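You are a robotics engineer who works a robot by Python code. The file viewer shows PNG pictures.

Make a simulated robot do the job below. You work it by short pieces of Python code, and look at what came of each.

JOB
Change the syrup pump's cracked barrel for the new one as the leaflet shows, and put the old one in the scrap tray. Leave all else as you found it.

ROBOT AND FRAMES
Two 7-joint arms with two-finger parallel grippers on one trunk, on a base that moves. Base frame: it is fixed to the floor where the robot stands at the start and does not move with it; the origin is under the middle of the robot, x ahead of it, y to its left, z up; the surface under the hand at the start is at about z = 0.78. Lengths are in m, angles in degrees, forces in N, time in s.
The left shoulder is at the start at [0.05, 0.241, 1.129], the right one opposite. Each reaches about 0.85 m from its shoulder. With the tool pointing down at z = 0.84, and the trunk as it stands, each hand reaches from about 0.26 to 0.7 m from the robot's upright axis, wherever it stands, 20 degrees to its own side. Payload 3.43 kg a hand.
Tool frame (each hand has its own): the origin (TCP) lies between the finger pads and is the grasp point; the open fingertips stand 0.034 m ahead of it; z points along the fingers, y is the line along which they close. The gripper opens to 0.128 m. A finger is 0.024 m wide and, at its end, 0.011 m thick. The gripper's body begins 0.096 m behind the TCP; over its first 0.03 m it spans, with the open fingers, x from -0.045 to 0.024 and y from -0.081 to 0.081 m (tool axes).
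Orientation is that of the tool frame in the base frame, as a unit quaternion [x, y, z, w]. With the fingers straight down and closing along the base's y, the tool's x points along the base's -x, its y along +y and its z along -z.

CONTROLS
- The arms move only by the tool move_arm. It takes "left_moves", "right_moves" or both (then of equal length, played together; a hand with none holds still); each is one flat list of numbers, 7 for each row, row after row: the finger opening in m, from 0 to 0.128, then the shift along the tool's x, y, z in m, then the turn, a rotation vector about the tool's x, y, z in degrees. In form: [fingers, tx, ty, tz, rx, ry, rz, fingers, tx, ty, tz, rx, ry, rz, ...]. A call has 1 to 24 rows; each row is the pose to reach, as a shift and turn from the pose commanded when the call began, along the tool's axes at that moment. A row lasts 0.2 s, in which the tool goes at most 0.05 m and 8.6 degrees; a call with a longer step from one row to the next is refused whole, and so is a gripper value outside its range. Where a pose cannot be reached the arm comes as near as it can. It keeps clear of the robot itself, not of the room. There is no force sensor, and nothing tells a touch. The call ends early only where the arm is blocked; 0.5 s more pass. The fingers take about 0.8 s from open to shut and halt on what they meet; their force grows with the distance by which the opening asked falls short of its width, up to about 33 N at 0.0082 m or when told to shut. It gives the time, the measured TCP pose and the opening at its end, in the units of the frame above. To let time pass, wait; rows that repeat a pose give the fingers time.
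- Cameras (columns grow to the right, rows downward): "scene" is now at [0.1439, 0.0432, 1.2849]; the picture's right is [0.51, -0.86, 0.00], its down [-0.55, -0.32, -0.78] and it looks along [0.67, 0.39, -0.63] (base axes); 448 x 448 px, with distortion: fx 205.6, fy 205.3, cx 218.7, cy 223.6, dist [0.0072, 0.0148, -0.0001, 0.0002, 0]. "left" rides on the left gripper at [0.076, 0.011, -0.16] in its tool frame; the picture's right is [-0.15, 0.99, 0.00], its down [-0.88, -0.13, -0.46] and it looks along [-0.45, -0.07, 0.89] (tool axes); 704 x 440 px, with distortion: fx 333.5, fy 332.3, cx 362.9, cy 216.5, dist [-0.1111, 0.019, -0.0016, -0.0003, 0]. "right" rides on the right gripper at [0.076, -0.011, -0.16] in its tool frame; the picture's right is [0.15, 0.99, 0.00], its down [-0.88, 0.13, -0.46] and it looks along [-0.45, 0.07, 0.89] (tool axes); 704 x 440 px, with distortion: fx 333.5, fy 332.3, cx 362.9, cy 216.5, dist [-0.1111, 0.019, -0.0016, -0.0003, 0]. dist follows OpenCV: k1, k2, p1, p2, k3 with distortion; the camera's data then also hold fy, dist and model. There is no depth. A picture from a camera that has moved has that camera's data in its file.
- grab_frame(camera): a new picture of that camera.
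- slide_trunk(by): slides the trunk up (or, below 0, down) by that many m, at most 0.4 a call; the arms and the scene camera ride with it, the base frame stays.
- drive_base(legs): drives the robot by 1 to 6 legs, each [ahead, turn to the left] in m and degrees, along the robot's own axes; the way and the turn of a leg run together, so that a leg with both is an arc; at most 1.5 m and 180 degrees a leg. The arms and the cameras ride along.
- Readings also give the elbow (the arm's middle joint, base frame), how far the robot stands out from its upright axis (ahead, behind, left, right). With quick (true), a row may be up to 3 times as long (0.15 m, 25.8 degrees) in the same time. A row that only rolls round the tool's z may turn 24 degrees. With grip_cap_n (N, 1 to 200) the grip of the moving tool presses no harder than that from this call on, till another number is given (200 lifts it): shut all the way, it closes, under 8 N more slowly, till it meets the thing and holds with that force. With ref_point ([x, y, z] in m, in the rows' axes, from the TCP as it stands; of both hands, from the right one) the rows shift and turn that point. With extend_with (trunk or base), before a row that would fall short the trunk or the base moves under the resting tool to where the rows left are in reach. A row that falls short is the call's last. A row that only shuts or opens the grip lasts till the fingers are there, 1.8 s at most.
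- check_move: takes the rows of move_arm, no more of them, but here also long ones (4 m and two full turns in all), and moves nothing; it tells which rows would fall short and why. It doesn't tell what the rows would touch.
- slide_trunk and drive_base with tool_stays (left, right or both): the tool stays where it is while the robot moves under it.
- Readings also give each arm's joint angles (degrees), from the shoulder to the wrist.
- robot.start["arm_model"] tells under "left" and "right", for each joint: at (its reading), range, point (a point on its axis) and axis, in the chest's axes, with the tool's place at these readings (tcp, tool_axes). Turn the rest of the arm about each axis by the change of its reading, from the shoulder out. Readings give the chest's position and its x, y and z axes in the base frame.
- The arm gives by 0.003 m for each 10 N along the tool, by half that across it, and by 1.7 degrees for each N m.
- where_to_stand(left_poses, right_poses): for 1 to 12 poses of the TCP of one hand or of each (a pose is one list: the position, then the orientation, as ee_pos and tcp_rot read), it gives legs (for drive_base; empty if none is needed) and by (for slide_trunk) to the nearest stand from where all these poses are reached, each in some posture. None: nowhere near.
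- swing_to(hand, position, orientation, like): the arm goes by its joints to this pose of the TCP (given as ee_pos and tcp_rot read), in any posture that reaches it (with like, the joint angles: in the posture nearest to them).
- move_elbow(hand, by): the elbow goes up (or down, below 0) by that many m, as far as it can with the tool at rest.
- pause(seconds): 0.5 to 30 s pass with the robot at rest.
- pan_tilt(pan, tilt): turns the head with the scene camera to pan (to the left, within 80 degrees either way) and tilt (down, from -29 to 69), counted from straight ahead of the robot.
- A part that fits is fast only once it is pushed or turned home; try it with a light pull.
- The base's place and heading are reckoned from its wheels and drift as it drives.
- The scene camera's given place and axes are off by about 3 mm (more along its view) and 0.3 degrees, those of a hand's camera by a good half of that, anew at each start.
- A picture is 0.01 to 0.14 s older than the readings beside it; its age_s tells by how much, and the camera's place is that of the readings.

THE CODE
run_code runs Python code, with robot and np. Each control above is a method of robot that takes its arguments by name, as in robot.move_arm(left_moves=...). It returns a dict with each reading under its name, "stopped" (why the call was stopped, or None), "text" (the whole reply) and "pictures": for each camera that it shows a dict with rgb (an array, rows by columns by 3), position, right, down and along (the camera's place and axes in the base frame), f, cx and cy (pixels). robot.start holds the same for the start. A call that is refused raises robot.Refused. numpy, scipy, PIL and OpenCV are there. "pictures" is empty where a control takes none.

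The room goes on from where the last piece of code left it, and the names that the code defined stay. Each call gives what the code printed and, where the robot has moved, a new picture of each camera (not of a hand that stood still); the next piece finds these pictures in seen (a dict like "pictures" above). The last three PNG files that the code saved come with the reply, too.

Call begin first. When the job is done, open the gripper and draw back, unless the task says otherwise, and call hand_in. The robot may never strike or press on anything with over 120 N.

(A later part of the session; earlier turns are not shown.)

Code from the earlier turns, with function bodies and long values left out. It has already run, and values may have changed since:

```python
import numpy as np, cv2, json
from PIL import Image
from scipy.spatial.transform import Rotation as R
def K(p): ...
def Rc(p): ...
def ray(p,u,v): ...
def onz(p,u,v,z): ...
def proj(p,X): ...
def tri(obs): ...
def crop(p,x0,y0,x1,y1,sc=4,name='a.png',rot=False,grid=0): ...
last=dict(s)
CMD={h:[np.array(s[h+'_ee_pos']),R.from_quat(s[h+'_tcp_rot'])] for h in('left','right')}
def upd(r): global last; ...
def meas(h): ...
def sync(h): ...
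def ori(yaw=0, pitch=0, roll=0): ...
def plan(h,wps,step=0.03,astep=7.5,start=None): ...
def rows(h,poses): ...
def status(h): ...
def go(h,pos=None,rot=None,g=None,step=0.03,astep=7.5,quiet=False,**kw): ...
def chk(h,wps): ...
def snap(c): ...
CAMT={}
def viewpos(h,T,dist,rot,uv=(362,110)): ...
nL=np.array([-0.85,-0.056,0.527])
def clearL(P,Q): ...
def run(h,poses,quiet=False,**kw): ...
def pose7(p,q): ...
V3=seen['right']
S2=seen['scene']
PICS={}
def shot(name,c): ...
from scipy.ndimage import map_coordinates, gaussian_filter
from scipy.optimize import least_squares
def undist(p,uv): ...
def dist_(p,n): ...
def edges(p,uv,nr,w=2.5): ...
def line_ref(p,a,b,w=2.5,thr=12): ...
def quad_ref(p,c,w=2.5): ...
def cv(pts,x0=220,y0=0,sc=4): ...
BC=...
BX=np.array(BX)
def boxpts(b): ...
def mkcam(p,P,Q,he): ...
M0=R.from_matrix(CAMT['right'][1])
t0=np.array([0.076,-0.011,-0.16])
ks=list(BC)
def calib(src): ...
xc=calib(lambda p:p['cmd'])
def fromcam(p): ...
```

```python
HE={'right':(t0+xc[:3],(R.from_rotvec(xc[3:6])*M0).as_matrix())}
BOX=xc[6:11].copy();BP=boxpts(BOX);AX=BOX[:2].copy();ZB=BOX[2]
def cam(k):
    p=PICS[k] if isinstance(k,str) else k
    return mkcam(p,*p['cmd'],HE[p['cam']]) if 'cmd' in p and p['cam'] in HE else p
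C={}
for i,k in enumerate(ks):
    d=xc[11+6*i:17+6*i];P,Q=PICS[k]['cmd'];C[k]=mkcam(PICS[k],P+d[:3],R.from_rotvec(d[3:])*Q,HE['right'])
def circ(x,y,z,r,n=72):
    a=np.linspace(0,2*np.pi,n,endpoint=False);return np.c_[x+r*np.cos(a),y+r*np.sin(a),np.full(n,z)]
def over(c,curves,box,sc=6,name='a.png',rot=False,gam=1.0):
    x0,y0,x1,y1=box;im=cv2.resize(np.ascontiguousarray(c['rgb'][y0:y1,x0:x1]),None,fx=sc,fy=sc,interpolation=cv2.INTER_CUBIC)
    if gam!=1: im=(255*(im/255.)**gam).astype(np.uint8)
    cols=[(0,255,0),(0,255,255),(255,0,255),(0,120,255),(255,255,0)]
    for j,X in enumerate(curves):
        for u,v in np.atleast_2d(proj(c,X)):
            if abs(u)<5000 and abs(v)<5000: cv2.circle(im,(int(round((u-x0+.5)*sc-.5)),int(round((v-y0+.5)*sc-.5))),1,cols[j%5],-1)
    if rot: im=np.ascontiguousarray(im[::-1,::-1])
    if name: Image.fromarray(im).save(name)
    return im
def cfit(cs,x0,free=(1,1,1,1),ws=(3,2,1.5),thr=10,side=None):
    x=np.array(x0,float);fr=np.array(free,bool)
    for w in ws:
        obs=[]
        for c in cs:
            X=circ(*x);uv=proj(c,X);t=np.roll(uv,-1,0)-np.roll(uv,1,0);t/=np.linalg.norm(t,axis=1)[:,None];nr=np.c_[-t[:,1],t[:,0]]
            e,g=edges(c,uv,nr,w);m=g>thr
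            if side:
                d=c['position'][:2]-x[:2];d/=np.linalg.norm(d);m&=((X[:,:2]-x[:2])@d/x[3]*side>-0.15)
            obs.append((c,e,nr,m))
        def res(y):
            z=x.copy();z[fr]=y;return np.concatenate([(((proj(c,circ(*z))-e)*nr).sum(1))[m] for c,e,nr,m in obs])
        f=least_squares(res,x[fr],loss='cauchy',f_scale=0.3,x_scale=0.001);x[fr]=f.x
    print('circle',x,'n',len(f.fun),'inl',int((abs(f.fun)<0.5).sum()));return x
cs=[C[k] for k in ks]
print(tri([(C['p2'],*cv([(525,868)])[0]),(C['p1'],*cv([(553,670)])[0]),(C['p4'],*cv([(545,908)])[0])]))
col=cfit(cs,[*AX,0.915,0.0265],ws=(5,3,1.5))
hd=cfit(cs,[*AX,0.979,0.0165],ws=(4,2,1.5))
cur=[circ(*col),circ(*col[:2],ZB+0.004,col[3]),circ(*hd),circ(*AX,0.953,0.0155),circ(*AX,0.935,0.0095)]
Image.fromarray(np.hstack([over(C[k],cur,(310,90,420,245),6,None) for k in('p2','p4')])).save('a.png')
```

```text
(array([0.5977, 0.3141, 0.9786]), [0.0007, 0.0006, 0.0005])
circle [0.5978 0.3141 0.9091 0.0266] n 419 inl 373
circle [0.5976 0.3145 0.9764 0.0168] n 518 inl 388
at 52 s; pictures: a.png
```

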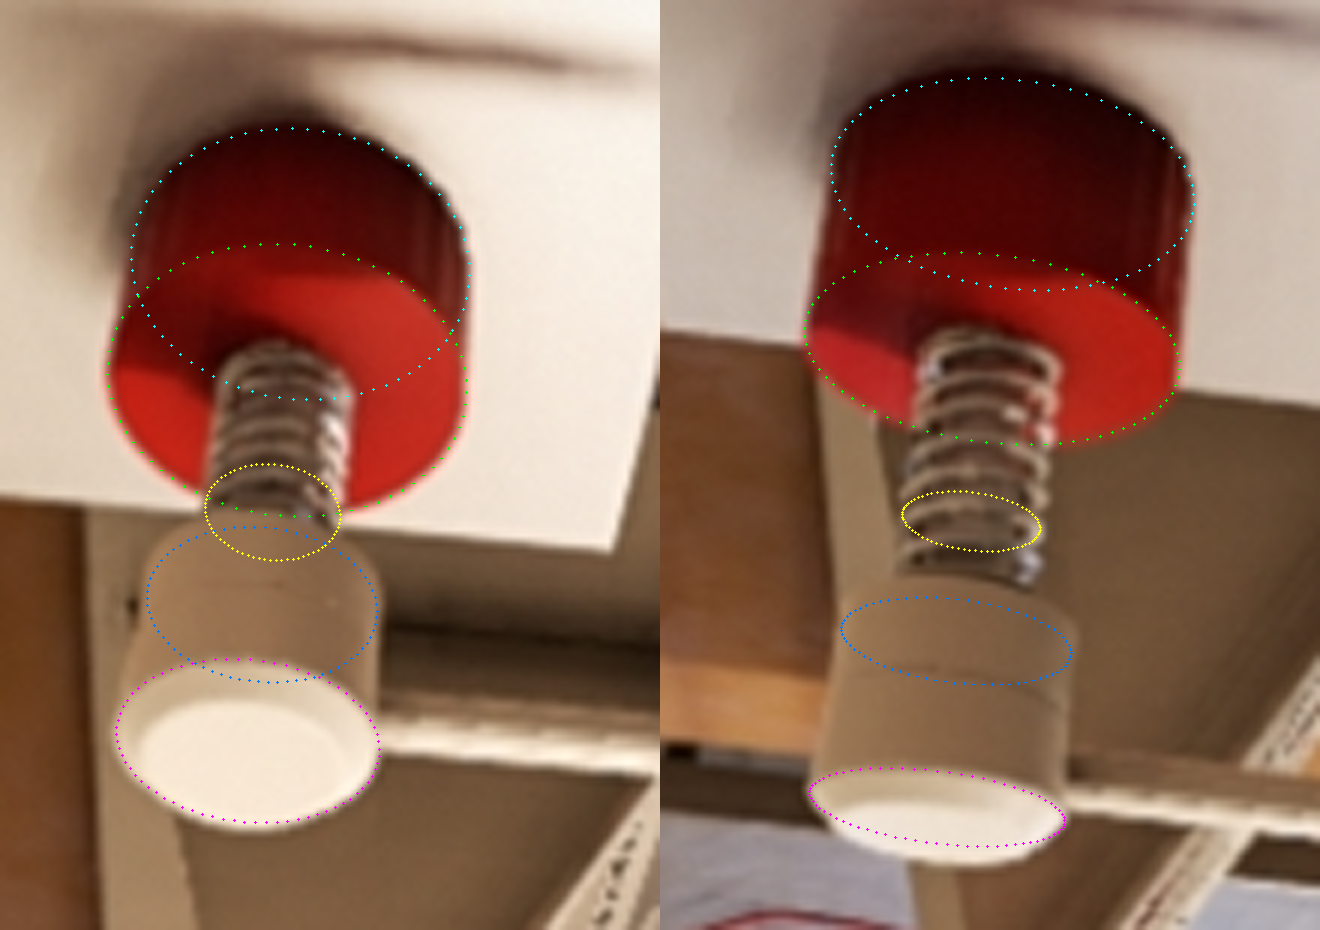

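```python
go('right',[0.62,0.26,1.08],ori(4),quiet=True)
for nm,P,Q in[('r0',[0.79,0.06,1.0],ori(4)),('r1',[0.76,0.0,0.98],ori(4,35)),('r2',[0.81,-0.06,1.0],ori(4)),('r3',[0.80,0.0,1.0],ori(80)),('r4',[0.80,0.03,1.0],ori(-70))]:
    r=chk('right',[(P,Q)])
    if 'every row' in r['text']:
        go('right',P,Q);shot(nm,'right');print(last['right_elbow'],last['chest position'])
crop(PICS['r0'],100,40,500,260,3.5,'a.png',grid=20);crop(PICS['r1'],100,0,600,260,2.8,'b.png',grid=20);crop(PICS['r3'],200,0,500,280,3.5,'c.png',grid=20)
```

```text
every row is in reach
right t 56.0 pos [0.7873 0.0614 1.0022] err mm [-2.7  1.4  2.2] deg [ 0.2 -0.1 -0.1] grip 0.128 J [89.4, 30.2, -85.9, 77.2, 88.8, -93.3, 50.7]
[0.5964, -0.1731, 1.2191] [0.2219, 0.159, 1.2208]
every row is in reach
right t 57.4 pos [0.7577 0.0018 0.98  ] err mm [-2.3  1.8  0. ] deg [ 0.5 -0.4 -0.1] grip 0.128 J [82.6, 56.3, -91.8, 122.6, 47.9, -74.7, 76.7]
[0.5193, -0.2899, 1.1996] [0.2211, 0.1595, 1.2246]
every row is in reach
right t 58.8 pos [ 0.8067 -0.058   1.0022] err mm [-3.3  2.   2.2] deg [-0.1  0.1  0.2] grip 0.128 J [90.4, 43.6, -88.0, 76.4, 89.7, -92.4, 36.3]
[0.5677, -0.2372, 1.2262] [0.2212, 0.1586, 1.2234]
every row is in reach
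right t 61.5 pos [0.7962 0.0029 1.0007] err mm [-3.8  2.9  0.7] deg [-0.  -0.2 -0.1] grip 0.128 J [89.2, 37.6, -87.1, 78.4, 88.8, -92.1, -31.5]
[0.5832, -0.209, 1.2251] [0.2209, 0.1597, 1.2268]
every row is in reach
right t 65.8 pos [0.7974 0.0316 1.0016] err mm [-2.6  1.6  1.6] deg [ 0.1 -0.1 -0.5] grip 0.128 J [88.5, 33.3, -85.5, 76.2, 87.9, -93.2, 121.1]
[0.595, -0.1865, 1.2217] [0.222, 0.1593, 1.227]
at 66 s; pictures: scene, right, a.png, b.png, c.png
```

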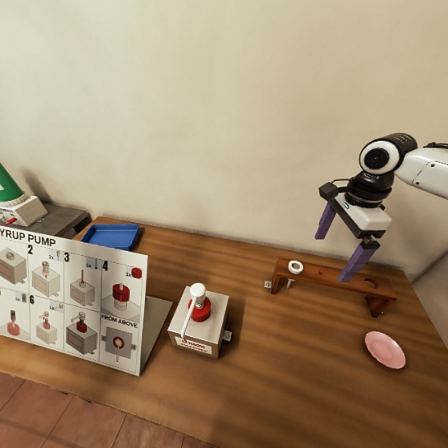

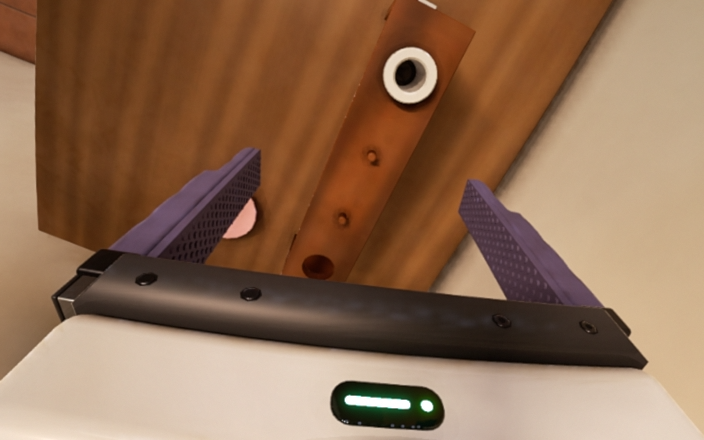

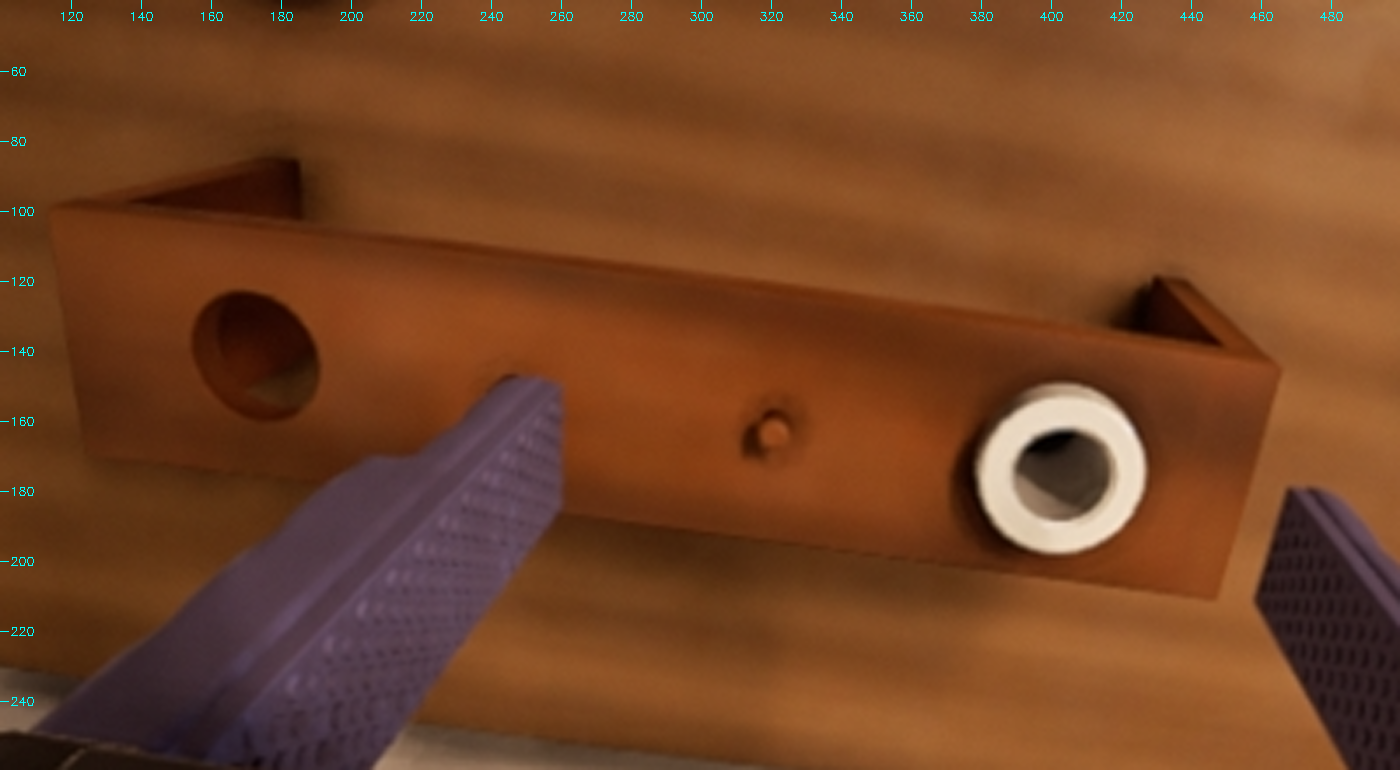

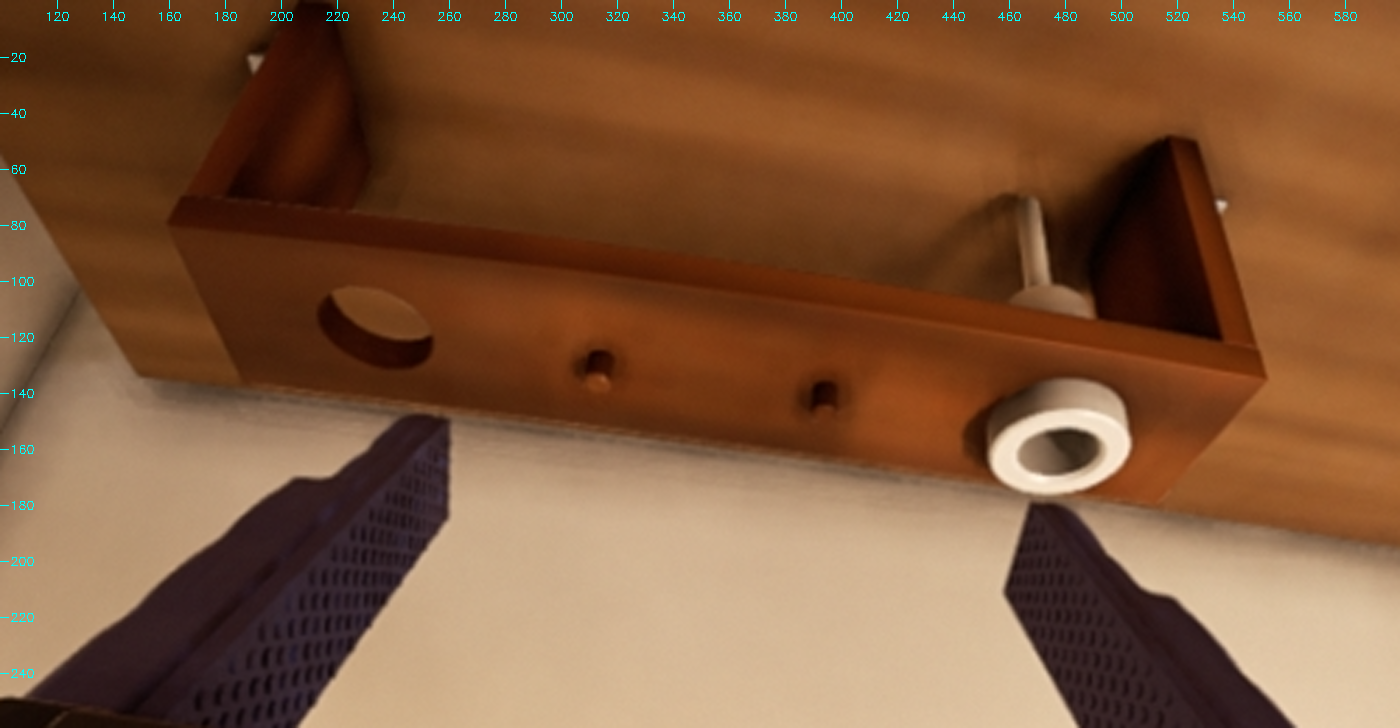

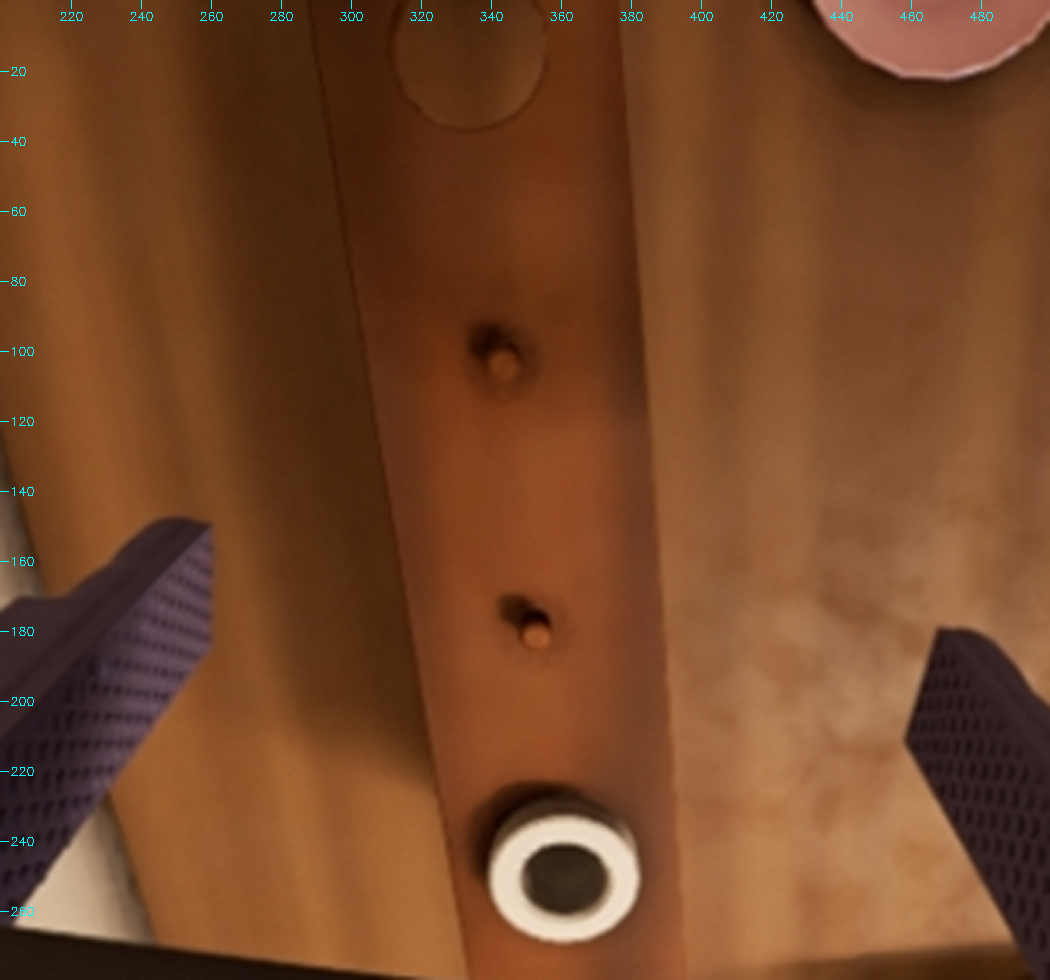

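```python
for k in['r0','r1','r2','r3','r4']: C[k]=cam(k)
a=lambda pts:cv(pts,100,40,3.5);b=lambda pts:cv(pts,100,0,2.8);c_=lambda pts:cv(pts,200,0,3.5)
nb,e=tri([(C['r0'],*a([(1062,473)])[0]),(C['r1'],*b([(1059,451)])[0]),(C['r3'],*c_([(564,878)])[0])]);print('barrel',nb,e)
g1,e=tri([(C['r0'],*a([(773,432)])[0]),(C['r1'],*b([(824,412)])[0]),(C['r3'],*c_([(536,635)])[0]),(C['r4'],371,157)]);print('peg1',g1,e)
g2,e=tri([(C['r1'],*b([(597,381)])[0]),(C['r3'],*c_([(503,364)])[0]),(C['r4'],341.5,220)]);print('peg2',g2,e)
ho,e=tri([(C['r0'],*a([(256,356)])[0]),(C['r1'],*b([(375,327)])[0]),(C['r3'],*c_([(469,52)])[0])]);print('hole',ho,e)
rs=[C[k] for k in['r0','r1','r3','r4']]
NBo=cfit(rs,[*nb,0.0195]);NBi=cfit(rs,[*nb,0.011])
HO=cfit([C[k] for k in['r0','r1','r2','r3','r4']],[*ho,0.0165],thr=3)
for c in rs: cfit([c],NBo,free=(1,1,0,1))
print('tube tip',onz(C['r1'],*b([(1027,198)])[0],0.79),onz(C['r1'],*b([(1027,198)])[0],0.78),'leg foot',onz(C['r1'],*b([(1197,141)])[0],0.78))
cur=[circ(*NBo),circ(*NBi),circ(*HO),circ(*g1,0.0035,20),circ(*g2,0.0035,20),circ(*NBo[:2],HO[2],NBo[3]),circ(*NBo[:2],0.84,0.015),circ(*NBo[:2],0.79,0.004,20),circ(*g1[:2],HO[2],0.0035,20),circ(*g2[:2],HO[2],0.0035,20)]
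over(C['r1'],cur,(200,50,520,200),4,'a.png',gam=0.7);over(C['r2'],cur,(280,110,560,230),5,'b.png',gam=0.7)
```

```text
barrel [0.8039 0.0978 0.8937] [0.0004, 0.0004, 0.0002]
peg1 [0.8092 0.0276 0.8929] [0.0004, 0.0004, 0.0001, 0.0001]
peg2 [ 0.8146 -0.0371  0.8932] [0.0003, 0.0003, 0.0004]
hole [ 0.819  -0.1015  0.8854] [0.0002, 0.001, 0.0009]
circle [0.8039 0.0979 0.8951 0.0202] n 276 inl 194
circle [0.8038 0.0978 0.8948 0.0118] n 284 inl 204
circle [ 0.8199 -0.1017  0.8851  0.0165] n 328 inl 235
circle [0.8041 0.0981 0.8951 0.0202] n 68 inl 64
circle [0.8038 0.0972 0.8951 0.0201] n 70 inl 69
circle [0.8039 0.0981 0.8951 0.0202] n 71 inl 70
circle [0.8029 0.0978 0.8951 0.0202] n 72 inl 72
tube tip [0.7972 0.0923 0.79  ] [0.804  0.0965 0.78  ] leg foot [0.7659 0.1402 0.78  ]
at 66 s; pictures: a.png, b.png
```

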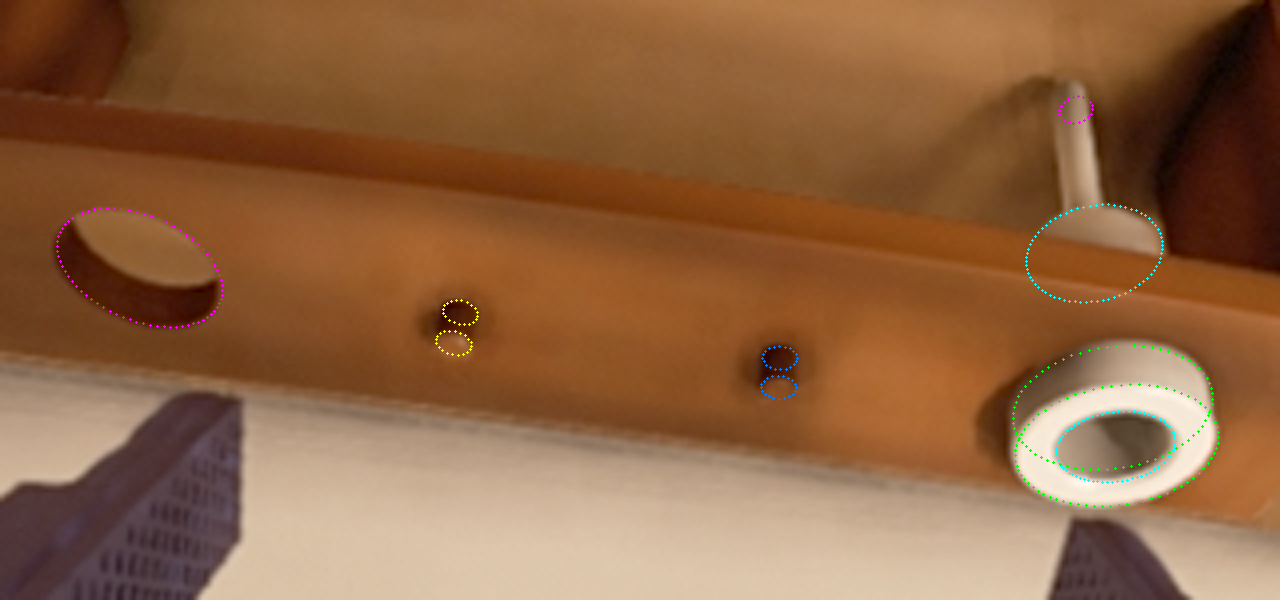

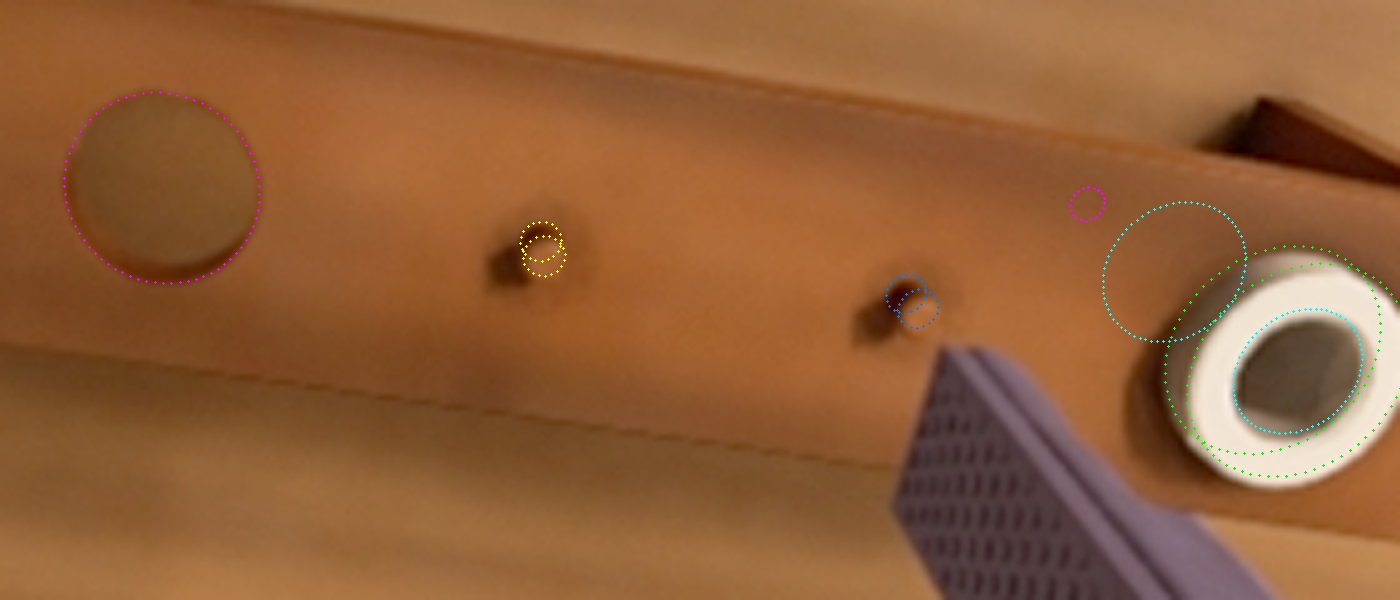

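```python
ZR=0.884;YAW=4.3
go('right',[0.75,0.12,1.06],ori(YAW),quiet=True)
go('right',[*AX,1.05],ori(YAW),g=0.02);go('right',g=0.02);shot('f20','right')
go('right',g=0.0);shot('f0','right')
def toolpts(c,X): P,Q=c['cmd'];return P+Q.apply(X)
def fing(w): return np.array([[x,sy*w/2,z] for sy in(-1,1) for x in(-.012,0.012) for z in np.linspace(-0.06,0.034,30)])
ims=[]
for k,w in(('f20',0.02),('f0',0.0)):
    c=cam(k);ims.append(over(c,[toolpts(c,fing(w)),toolpts(c,[[0,0,0],[0,0,.034]]),BP],(300,130,430,290),5,None,gam=0.7))
Image.fromarray(np.hstack(ims)).save('a.png')
```

```text
right t 70.5 pos [0.5963 0.3161 1.0507] err mm [-1.5  1.9  0.7] deg [ 0.  -0.2  0.1] grip 0.0198 J [93.9, -5.3, -84.0, 81.4, 92.8, -96.2, 90.6]
right t 70.7 pos [0.5962 0.3161 1.0508] err mm [-1.6  1.9  0.8] deg [ 0.  -0.2  0.1] grip 0.0198 J [93.8, -5.2, -83.9, 81.5, 92.8, -96.1, 90.5]
right t 71.5 pos [0.5963 0.3161 1.0508] err mm [-1.5  1.9  0.8] deg [ 0.  -0.1  0.1] grip 0.0001 J [93.8, -5.2, -83.9, 81.5, 92.8, -96.1, 90.5]
at 72 s; pictures: scene, right, a.png
```

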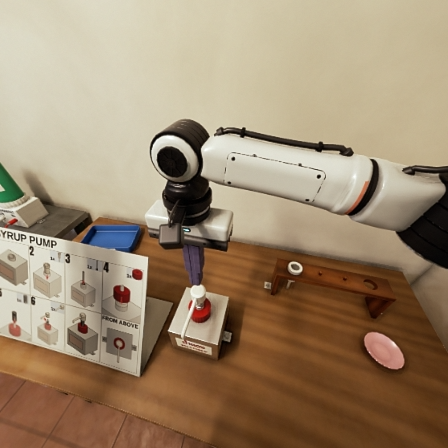

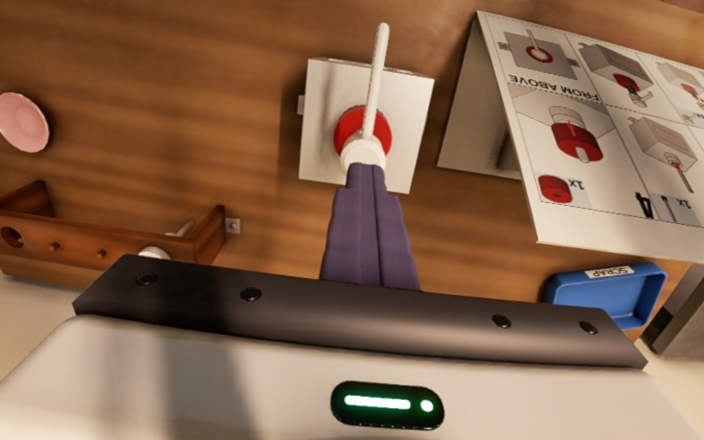

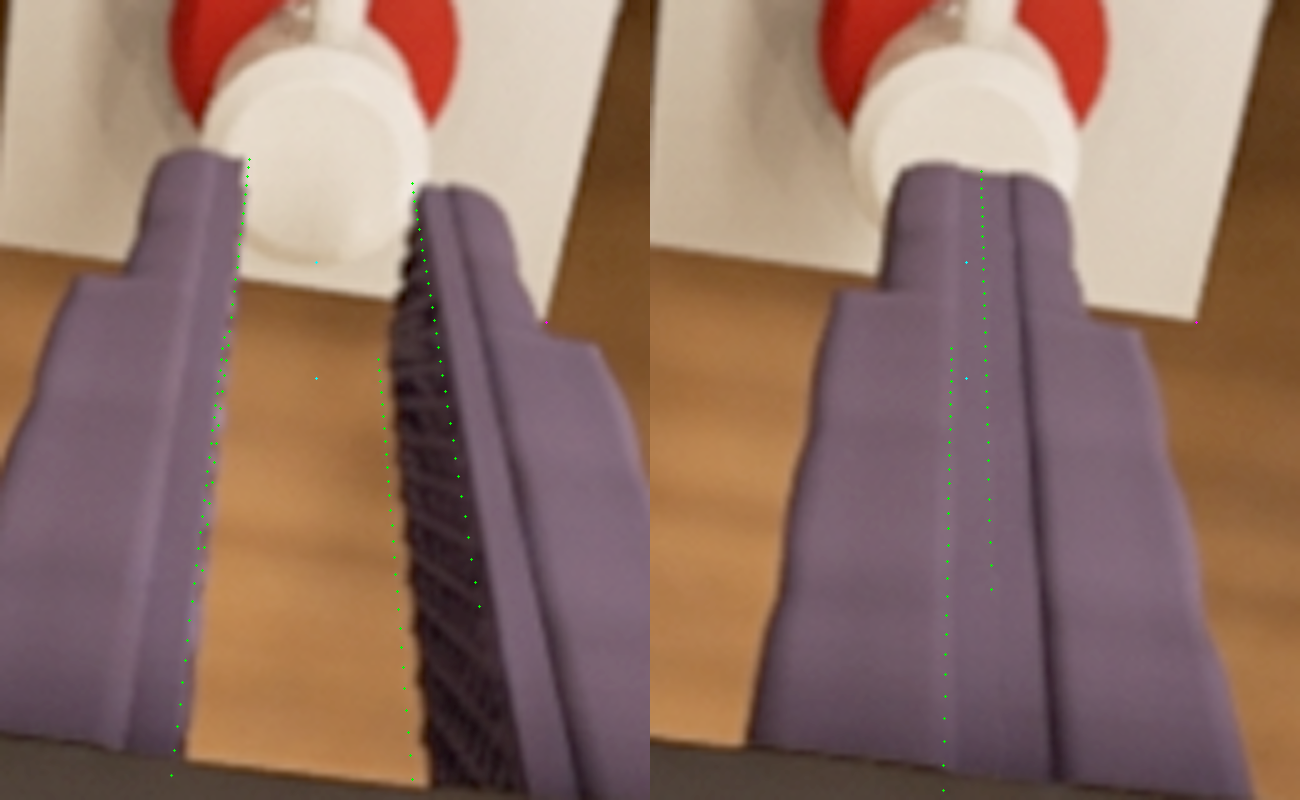

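```python
def segs_box():
    return [(BP[i],BP[(i+1)%4]) for i in range(4)]
def reg(k,segs=None,ws=(4,2,1.5),thr=12,sp=0.001,sr=0.0025,pose=None,verbose=True):
    p=PICS[k];segs=segs or segs_box();P,Q=pose or p['cmd'];he=HE[p['cam']];d=np.zeros(6)
    X=np.vstack([a+(b-a)*np.linspace(.03,.97,30)[:,None] for a,b in segs]);T=np.vstack([np.tile((b-a)/np.linalg.norm(b-a),(30,1)) for a,b in segs])
    mk=lambda d:mkcam(p,P+d[:3],R.from_rotvec(d[3:])*Q,he)
    for w in ws:
        c=mk(d);uv=proj(c,X);t=proj(c,X+T*0.001)-uv;t/=np.linalg.norm(t,axis=1)[:,None];nr=np.c_[-t[:,1],t[:,0]]
        e,g=edges(p,uv,nr,w);m=(g>thr)&(uv[:,1]>2)&(uv[:,1]<250)&(uv[:,0]>2)&(uv[:,0]<700)
        def res(d):
            r=((proj(mk(d),X)-e)*nr).sum(1)[m];r=np.sign(r)*np.sqrt(np.log1p((r/0.4)**2))*0.6
            return np.r_[r,d[:3]/sp,d[3:]/sr]
        f=least_squares(res,d,x_scale=0.001);d=f.x
    c=mk(d);c['tcp']=(P+d[:3],R.from_rotvec(d[3:])*Q);C[k]=c
    rr=((proj(c,X)-e)*nr).sum(1)[m]
    if verbose: print('reg',k,'d mm',(d[:3]*1000).round(1),'deg',np.degrees(d[3:]).round(2),'inl',int((abs(rr)<.5).sum()),'/',len(rr))
    return c
reg('f0')
go('right',g=0.056,quiet=True);go('right',[*AX,0.987],step=0.015);shot('h0','right');c=reg('h0')
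over(c,[circ(*hd),circ(*AX,0.949,0.0168),toolpts(c,fing(0.056)),BP],(260,20,470,280),4,'a.png')
```

```text
reg f0 d mm [ 0.2  0.5 -0. ] deg [ 0.04 -0.02  0.04] inl 106 / 106
right t 73.9 pos [0.5944 0.3158 0.9877] err mm [-3.4  1.6  0.7] deg [ 0.  -0.1  0.1] grip 0.0562 J [87.5, -4.9, -88.8, 82.4, 87.2, -91.0, 90.7]
reg h0 d mm [-0.2  0.7 -0.7] deg [0.03 0.04 0.01] inl 85 / 90
at 74 s; pictures: scene, right, a.png
```

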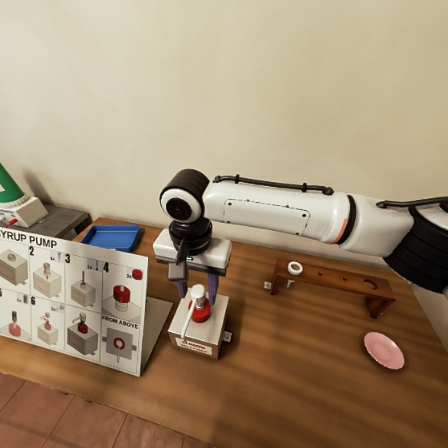

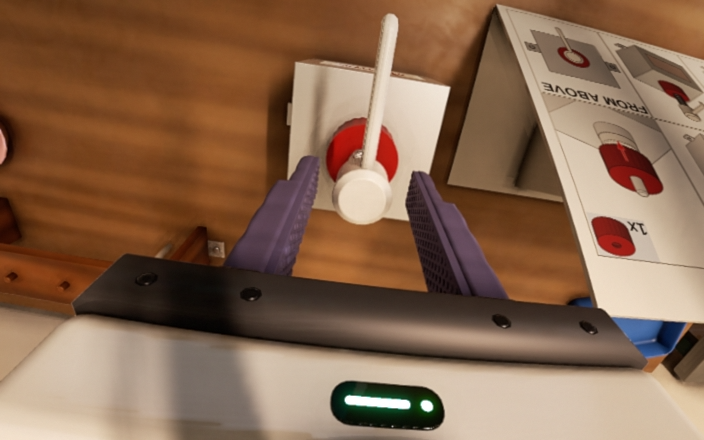

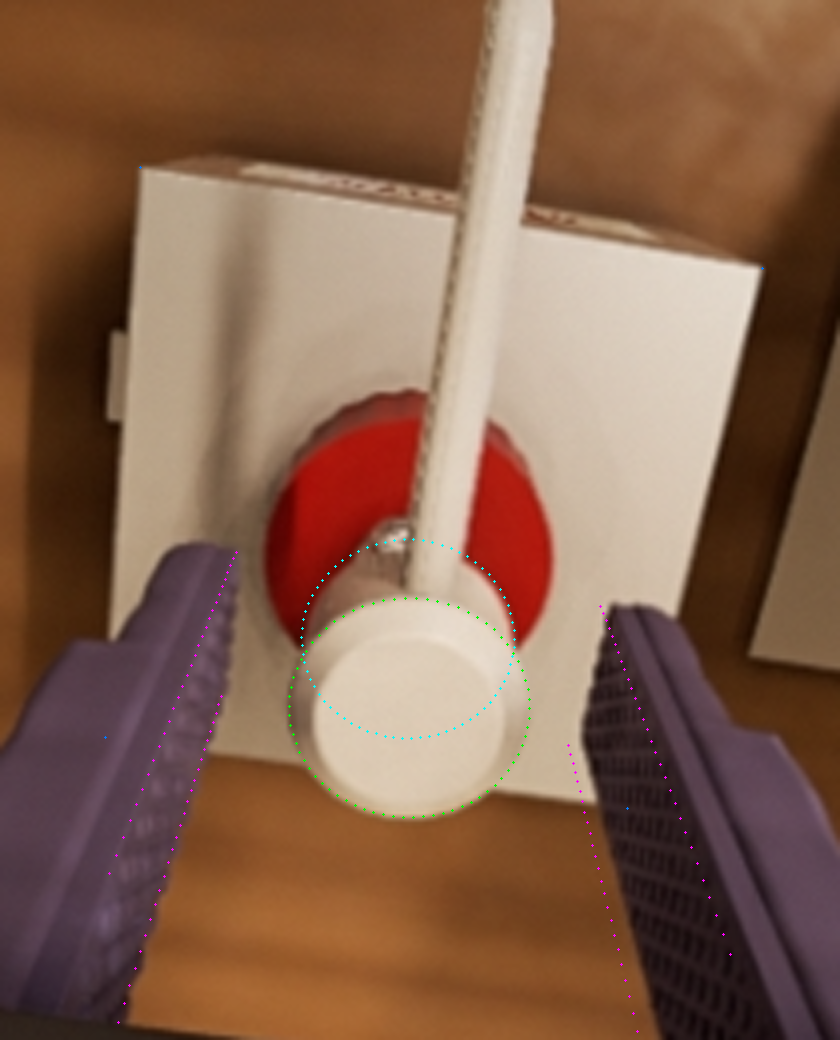

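```python
def toolpts(c,X): P,Q=c.get('tcp',c['cmd']);return P+Q.apply(X)
def mv(dx=0,dy=0,dz=0,step=0.004,h='right',**kw): return go(h,CMD[h][0]+np.array([dx,dy,dz])/1000,step=step,**kw)
def grip(w,cap=200,h='right'):
    go(h,g=w,grip_cap_n=cap,quiet=True);go(h,g=w,quiet=True);status(h)
def look(k,h='right',**kw): shot(k,h);return reg(k,**kw)
mv(0.2,-0.6,0,quiet=True)
grip(0.0);c=look('h1');HEADPOSE=(CMD['right'][0].copy(),CMD['right'][1]);HEADTCP=c['tcp']
mv(dz=4,step=0.002);c=look('h2')
Image.fromarray(np.hstack([over(C[k],[],(280,60,450,260),4,None) for k in('h1','h2')])).save('a.png')
```

```text
right t 75.7 pos [0.5957 0.3144 0.9888] err mm [-2.3  0.8  1.8] deg [ 0.  -0.1  0.1] grip 0.0319 J [87.6, -4.7, -88.7, 82.7, 87.3, -91.1, 90.8]
reg h1 d mm [-0.   0.6  0.3] deg [0.03 0.03 0.01] inl 83 / 90
right t 76.5 pos [0.5957 0.3152 0.9913] err mm [-2.3  1.6  0.3] deg [ 0.  -0.1  0.1] grip 0.0319 J [87.9, -4.7, -88.3, 82.7, 87.6, -91.5, 90.8]
reg h2 d mm [0.  0.5 0.1] deg [0.03 0.02 0.03] inl 87 / 89
at 77 s; pictures: scene, right, a.png
```

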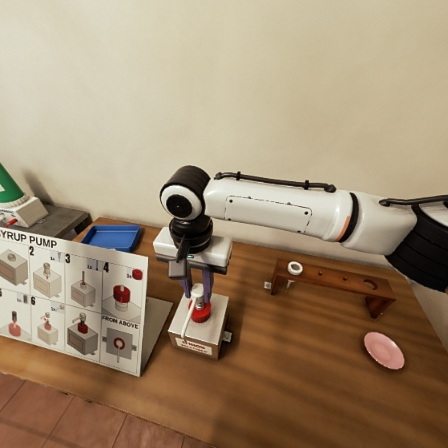

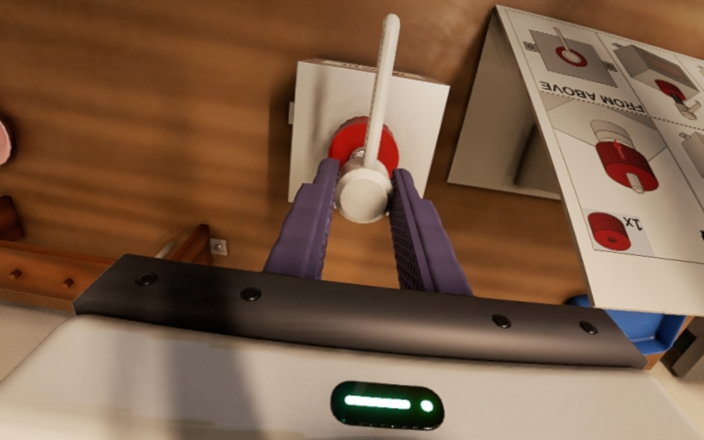

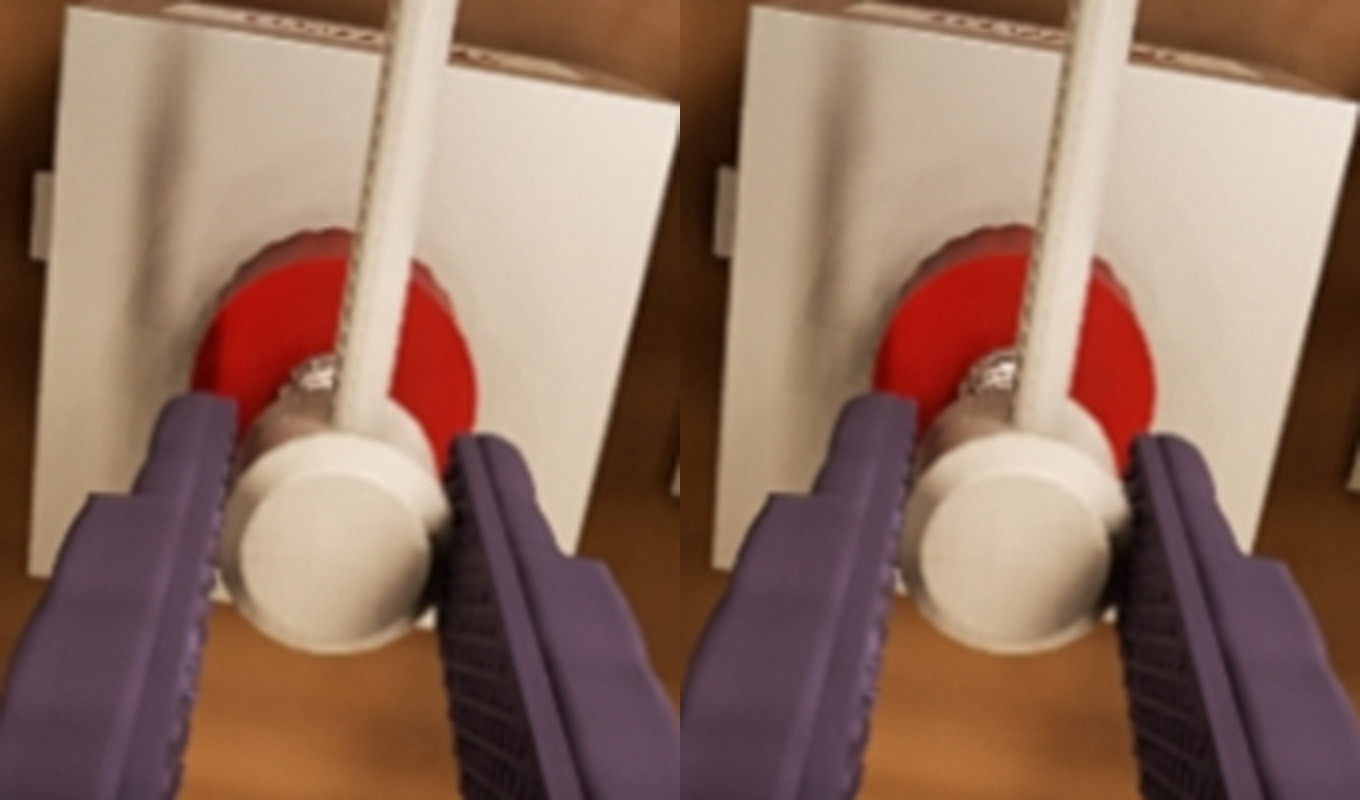

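```python
for i,d in enumerate([4,4,5,8]):
    mv(dz=d,step=0.002);c=look('h3%d'%i)
    if c['tcp'][0][2]-CMD['right'][0][2]<-0.003: break
Image.fromarray(np.hstack([over(C[k],[],(280,60,450,260),4,None) for k in('h30','h3%d'%i)])).save('a.png')
crop(shot('s','scene'),165,250,245,350,10,'b.png')
```

```text
right t 77.3 pos [0.5956 0.3146 0.9974] err mm [-2.4  1.   2.4] deg [ 0.  -0.2  0.1] grip 0.0319 J [88.3, -4.7, -87.9, 82.7, 87.9, -91.9, 90.8]
reg h30 d mm [0.3 0.4 0.6] deg [0.02 0.01 0.05] inl 85 / 87
right t 78.0 pos [0.5945 0.3133 0.9996] err mm [-3.5 -0.3  0.6] deg [ 0.  -0.1  0.1] grip 0.0319 J [88.5, -4.7, -87.6, 82.7, 88.1, -92.2, 90.8]
reg h31 d mm [ 0.3  0.3 -0.3] deg [0.01 0.02 0.03] inl 86 / 86
right t 78.9 pos [0.5949 0.3143 1.0055] err mm [-3.1  0.7  1.5] deg [ 0.2 -0.2 -0.1] grip 0.0319 J [89.0, -4.7, -87.1, 82.9, 88.4, -92.7, 90.9]
reg h32 d mm [-0.5  0.3 -0.3] deg [0.01 0.04 0.03] inl 86 / 89
right t 80.0 pos [0.5949 0.3148 1.0135] err mm [-3.1  1.2  1.5] deg [ 0.1 -0.2 -0.1] grip 0.0319 J [90.3, -4.7, -87.2, 82.6, 89.7, -92.7, 90.8]
reg h33 d mm [ 0.1  0.4 -0.1] deg [0.02 0.02 0.04] inl 82 / 87
at 80 s; pictures: scene, right, a.png, b.png
```

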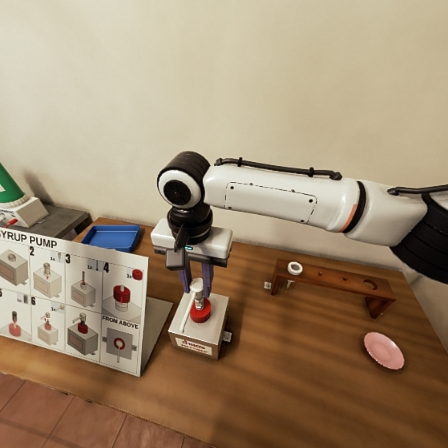

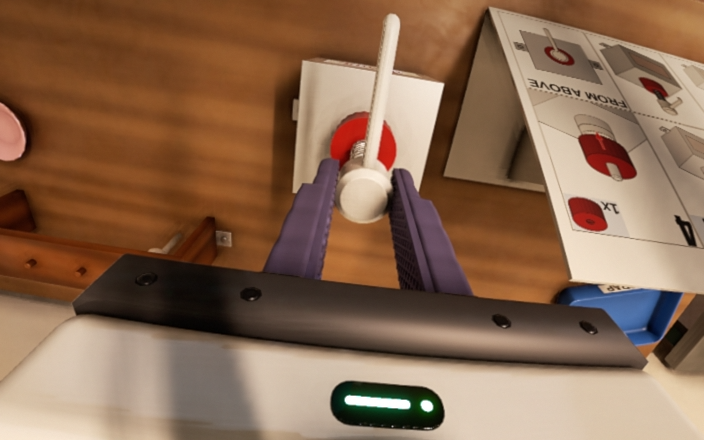

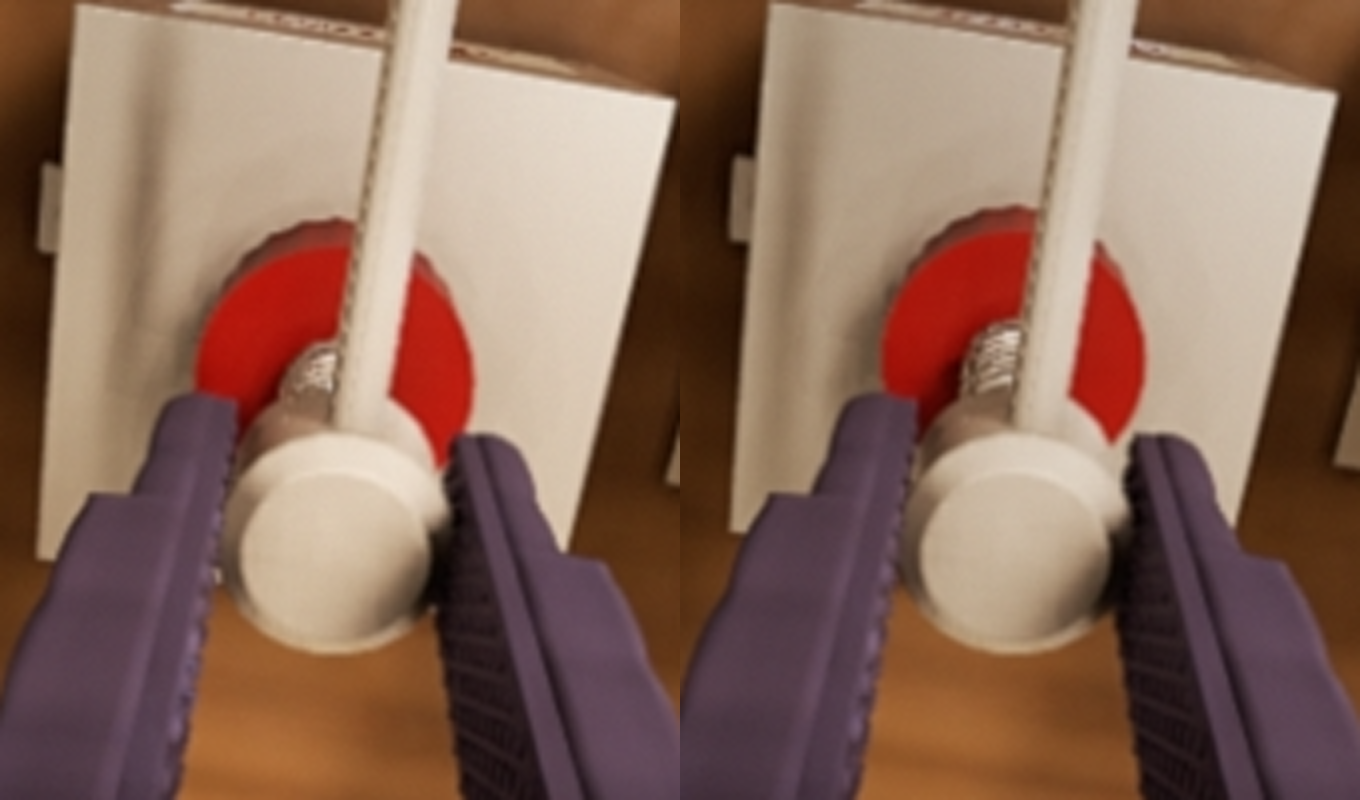

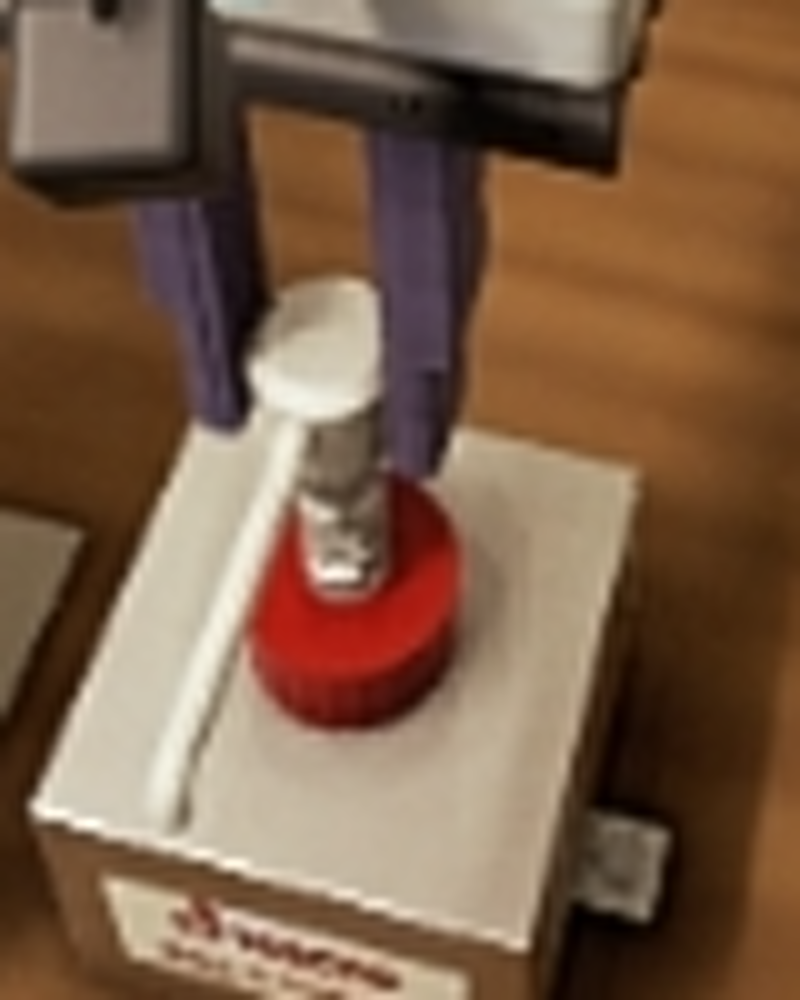

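```python
HE['left']=(np.array([0.0765,0.011,-0.16]),CAMT['left'][1])
status('left')
oL=np.array([0.452,0.415,0.785])
def clr(P,Q): return min((np.array(P)+Q.apply([x,y,z])-oL)@nL for x in(-.012,.012) for y in(-.08,.08) for z in(0.034,-0.1))
for P,Q in[([0.41,0.47,0.94],ori(-40,52)),([0.42,0.44,0.93],ori(-35,52)),([0.43,0.41,0.92],ori(-30,52))]:
    print(P,'clear',clr(P,Q),'px',proj(mkcam(PICS['p0'],np.array(P),Q,HE['left']),[[*AX,0.88],[*AX,1.0]]).ravel())
    chk('left',[([0.38,0.62,1.08],ori(-50,30)),([0.37,0.55,0.97],Q),(P,Q)])
```

```text
left t 80.0 pos [0.4135 0.6095 1.1714] err mm [-2.1  0.1  2.1] deg [ 0.2 -0.3 -0. ] grip 0.1279 J [40.6, 119.0, -17.7, 124.3, 123.0, -98.0, -47.9]
[0.41, 0.47, 0.94] clear 0.03921228891026101 px [375.392  202.4912 387.0656 297.013 ]
every row is in reach
[0.42, 0.44, 0.93] clear 0.03063957423726633 px [373.27   205.8887 385.6421 307.2786]
left hand would fall short: row 6 (row 6: joint 4 at its end (1 is at the shoulder); short by 0.042 m and 0.0 degrees; the last pose is in reach with the trunk moved by -0.35 m; with extend_with the robot looks for a place from which the rows are in reach)
[0.43, 0.41, 0.92] clear 0.021993353033749937 px [374.8429 209.5733 388.166  318.4392]
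left hand would fall short: row 5, 6 (row 5: joint 4 at its end (1 is at the shoulder); short by 0.018 m and 0.0 degrees; no clear posture reaches the last pose from here; it does with the base -0.1 m ahead and 0.0 to the left; it does with the tool turned by [-8.0, 5.0, -12.0] degrees about the base axes; with extend_with the robot looks for a place from which the rows are in reach)
at 80 s; pictures: scene
```

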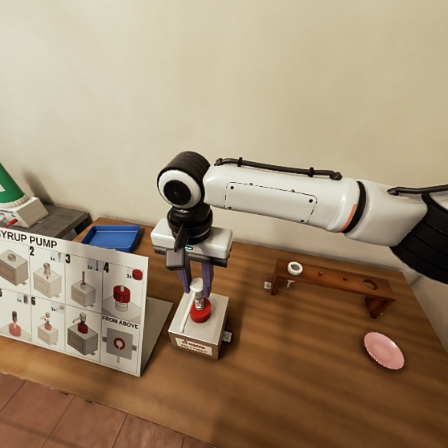

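```python
P,Q=[0.425,0.455,0.955],ori(-39,63)
print('clear',clr(P,Q),'px',proj(mkcam(PICS['p0'],np.array(P),Q,HE['left']),[[*AX,0.88],[*AX,1.0]]).ravel())
wp=[([0.38,0.62,1.08],ori(-50,30)),([0.38,0.55,0.98],Q),(P,Q)]
r=chk('left',wp)
print(min(clr(a_,b_) for a_,b_,_ in plan('left',wp)))
if 'every row' in r['text']:
    run('left',plan('left',wp));LV=(np.array(P),Q);shot('l0','left');c=reg('l0',ws=(6,4,2,1.5),sp=0.003,sr=0.006)
    over(c,[BP,circ(*col)],(290,90,460,290),5,'a.png',rot=True)
```

```text
clear 0.03471806047930243 px [366.389  150.5079 379.1432 249.0564]
every row is in reach
0.03471806047930243
left t 83.3 pos [0.4218 0.4547 0.9572] err mm [-3.2 -0.3  2.2] deg [ 0.  -0.2  0.1] grip 0.1279 J [92.9, 136.9, -137.9, 139.4, 131.3, -30.1, -96.1]
reg l0 d mm [ 1.9 -1.6  1.3] deg [ 0.33 -0.09  0.04] inl 63 / 68
at 83 s; pictures: scene, left, a.png
```

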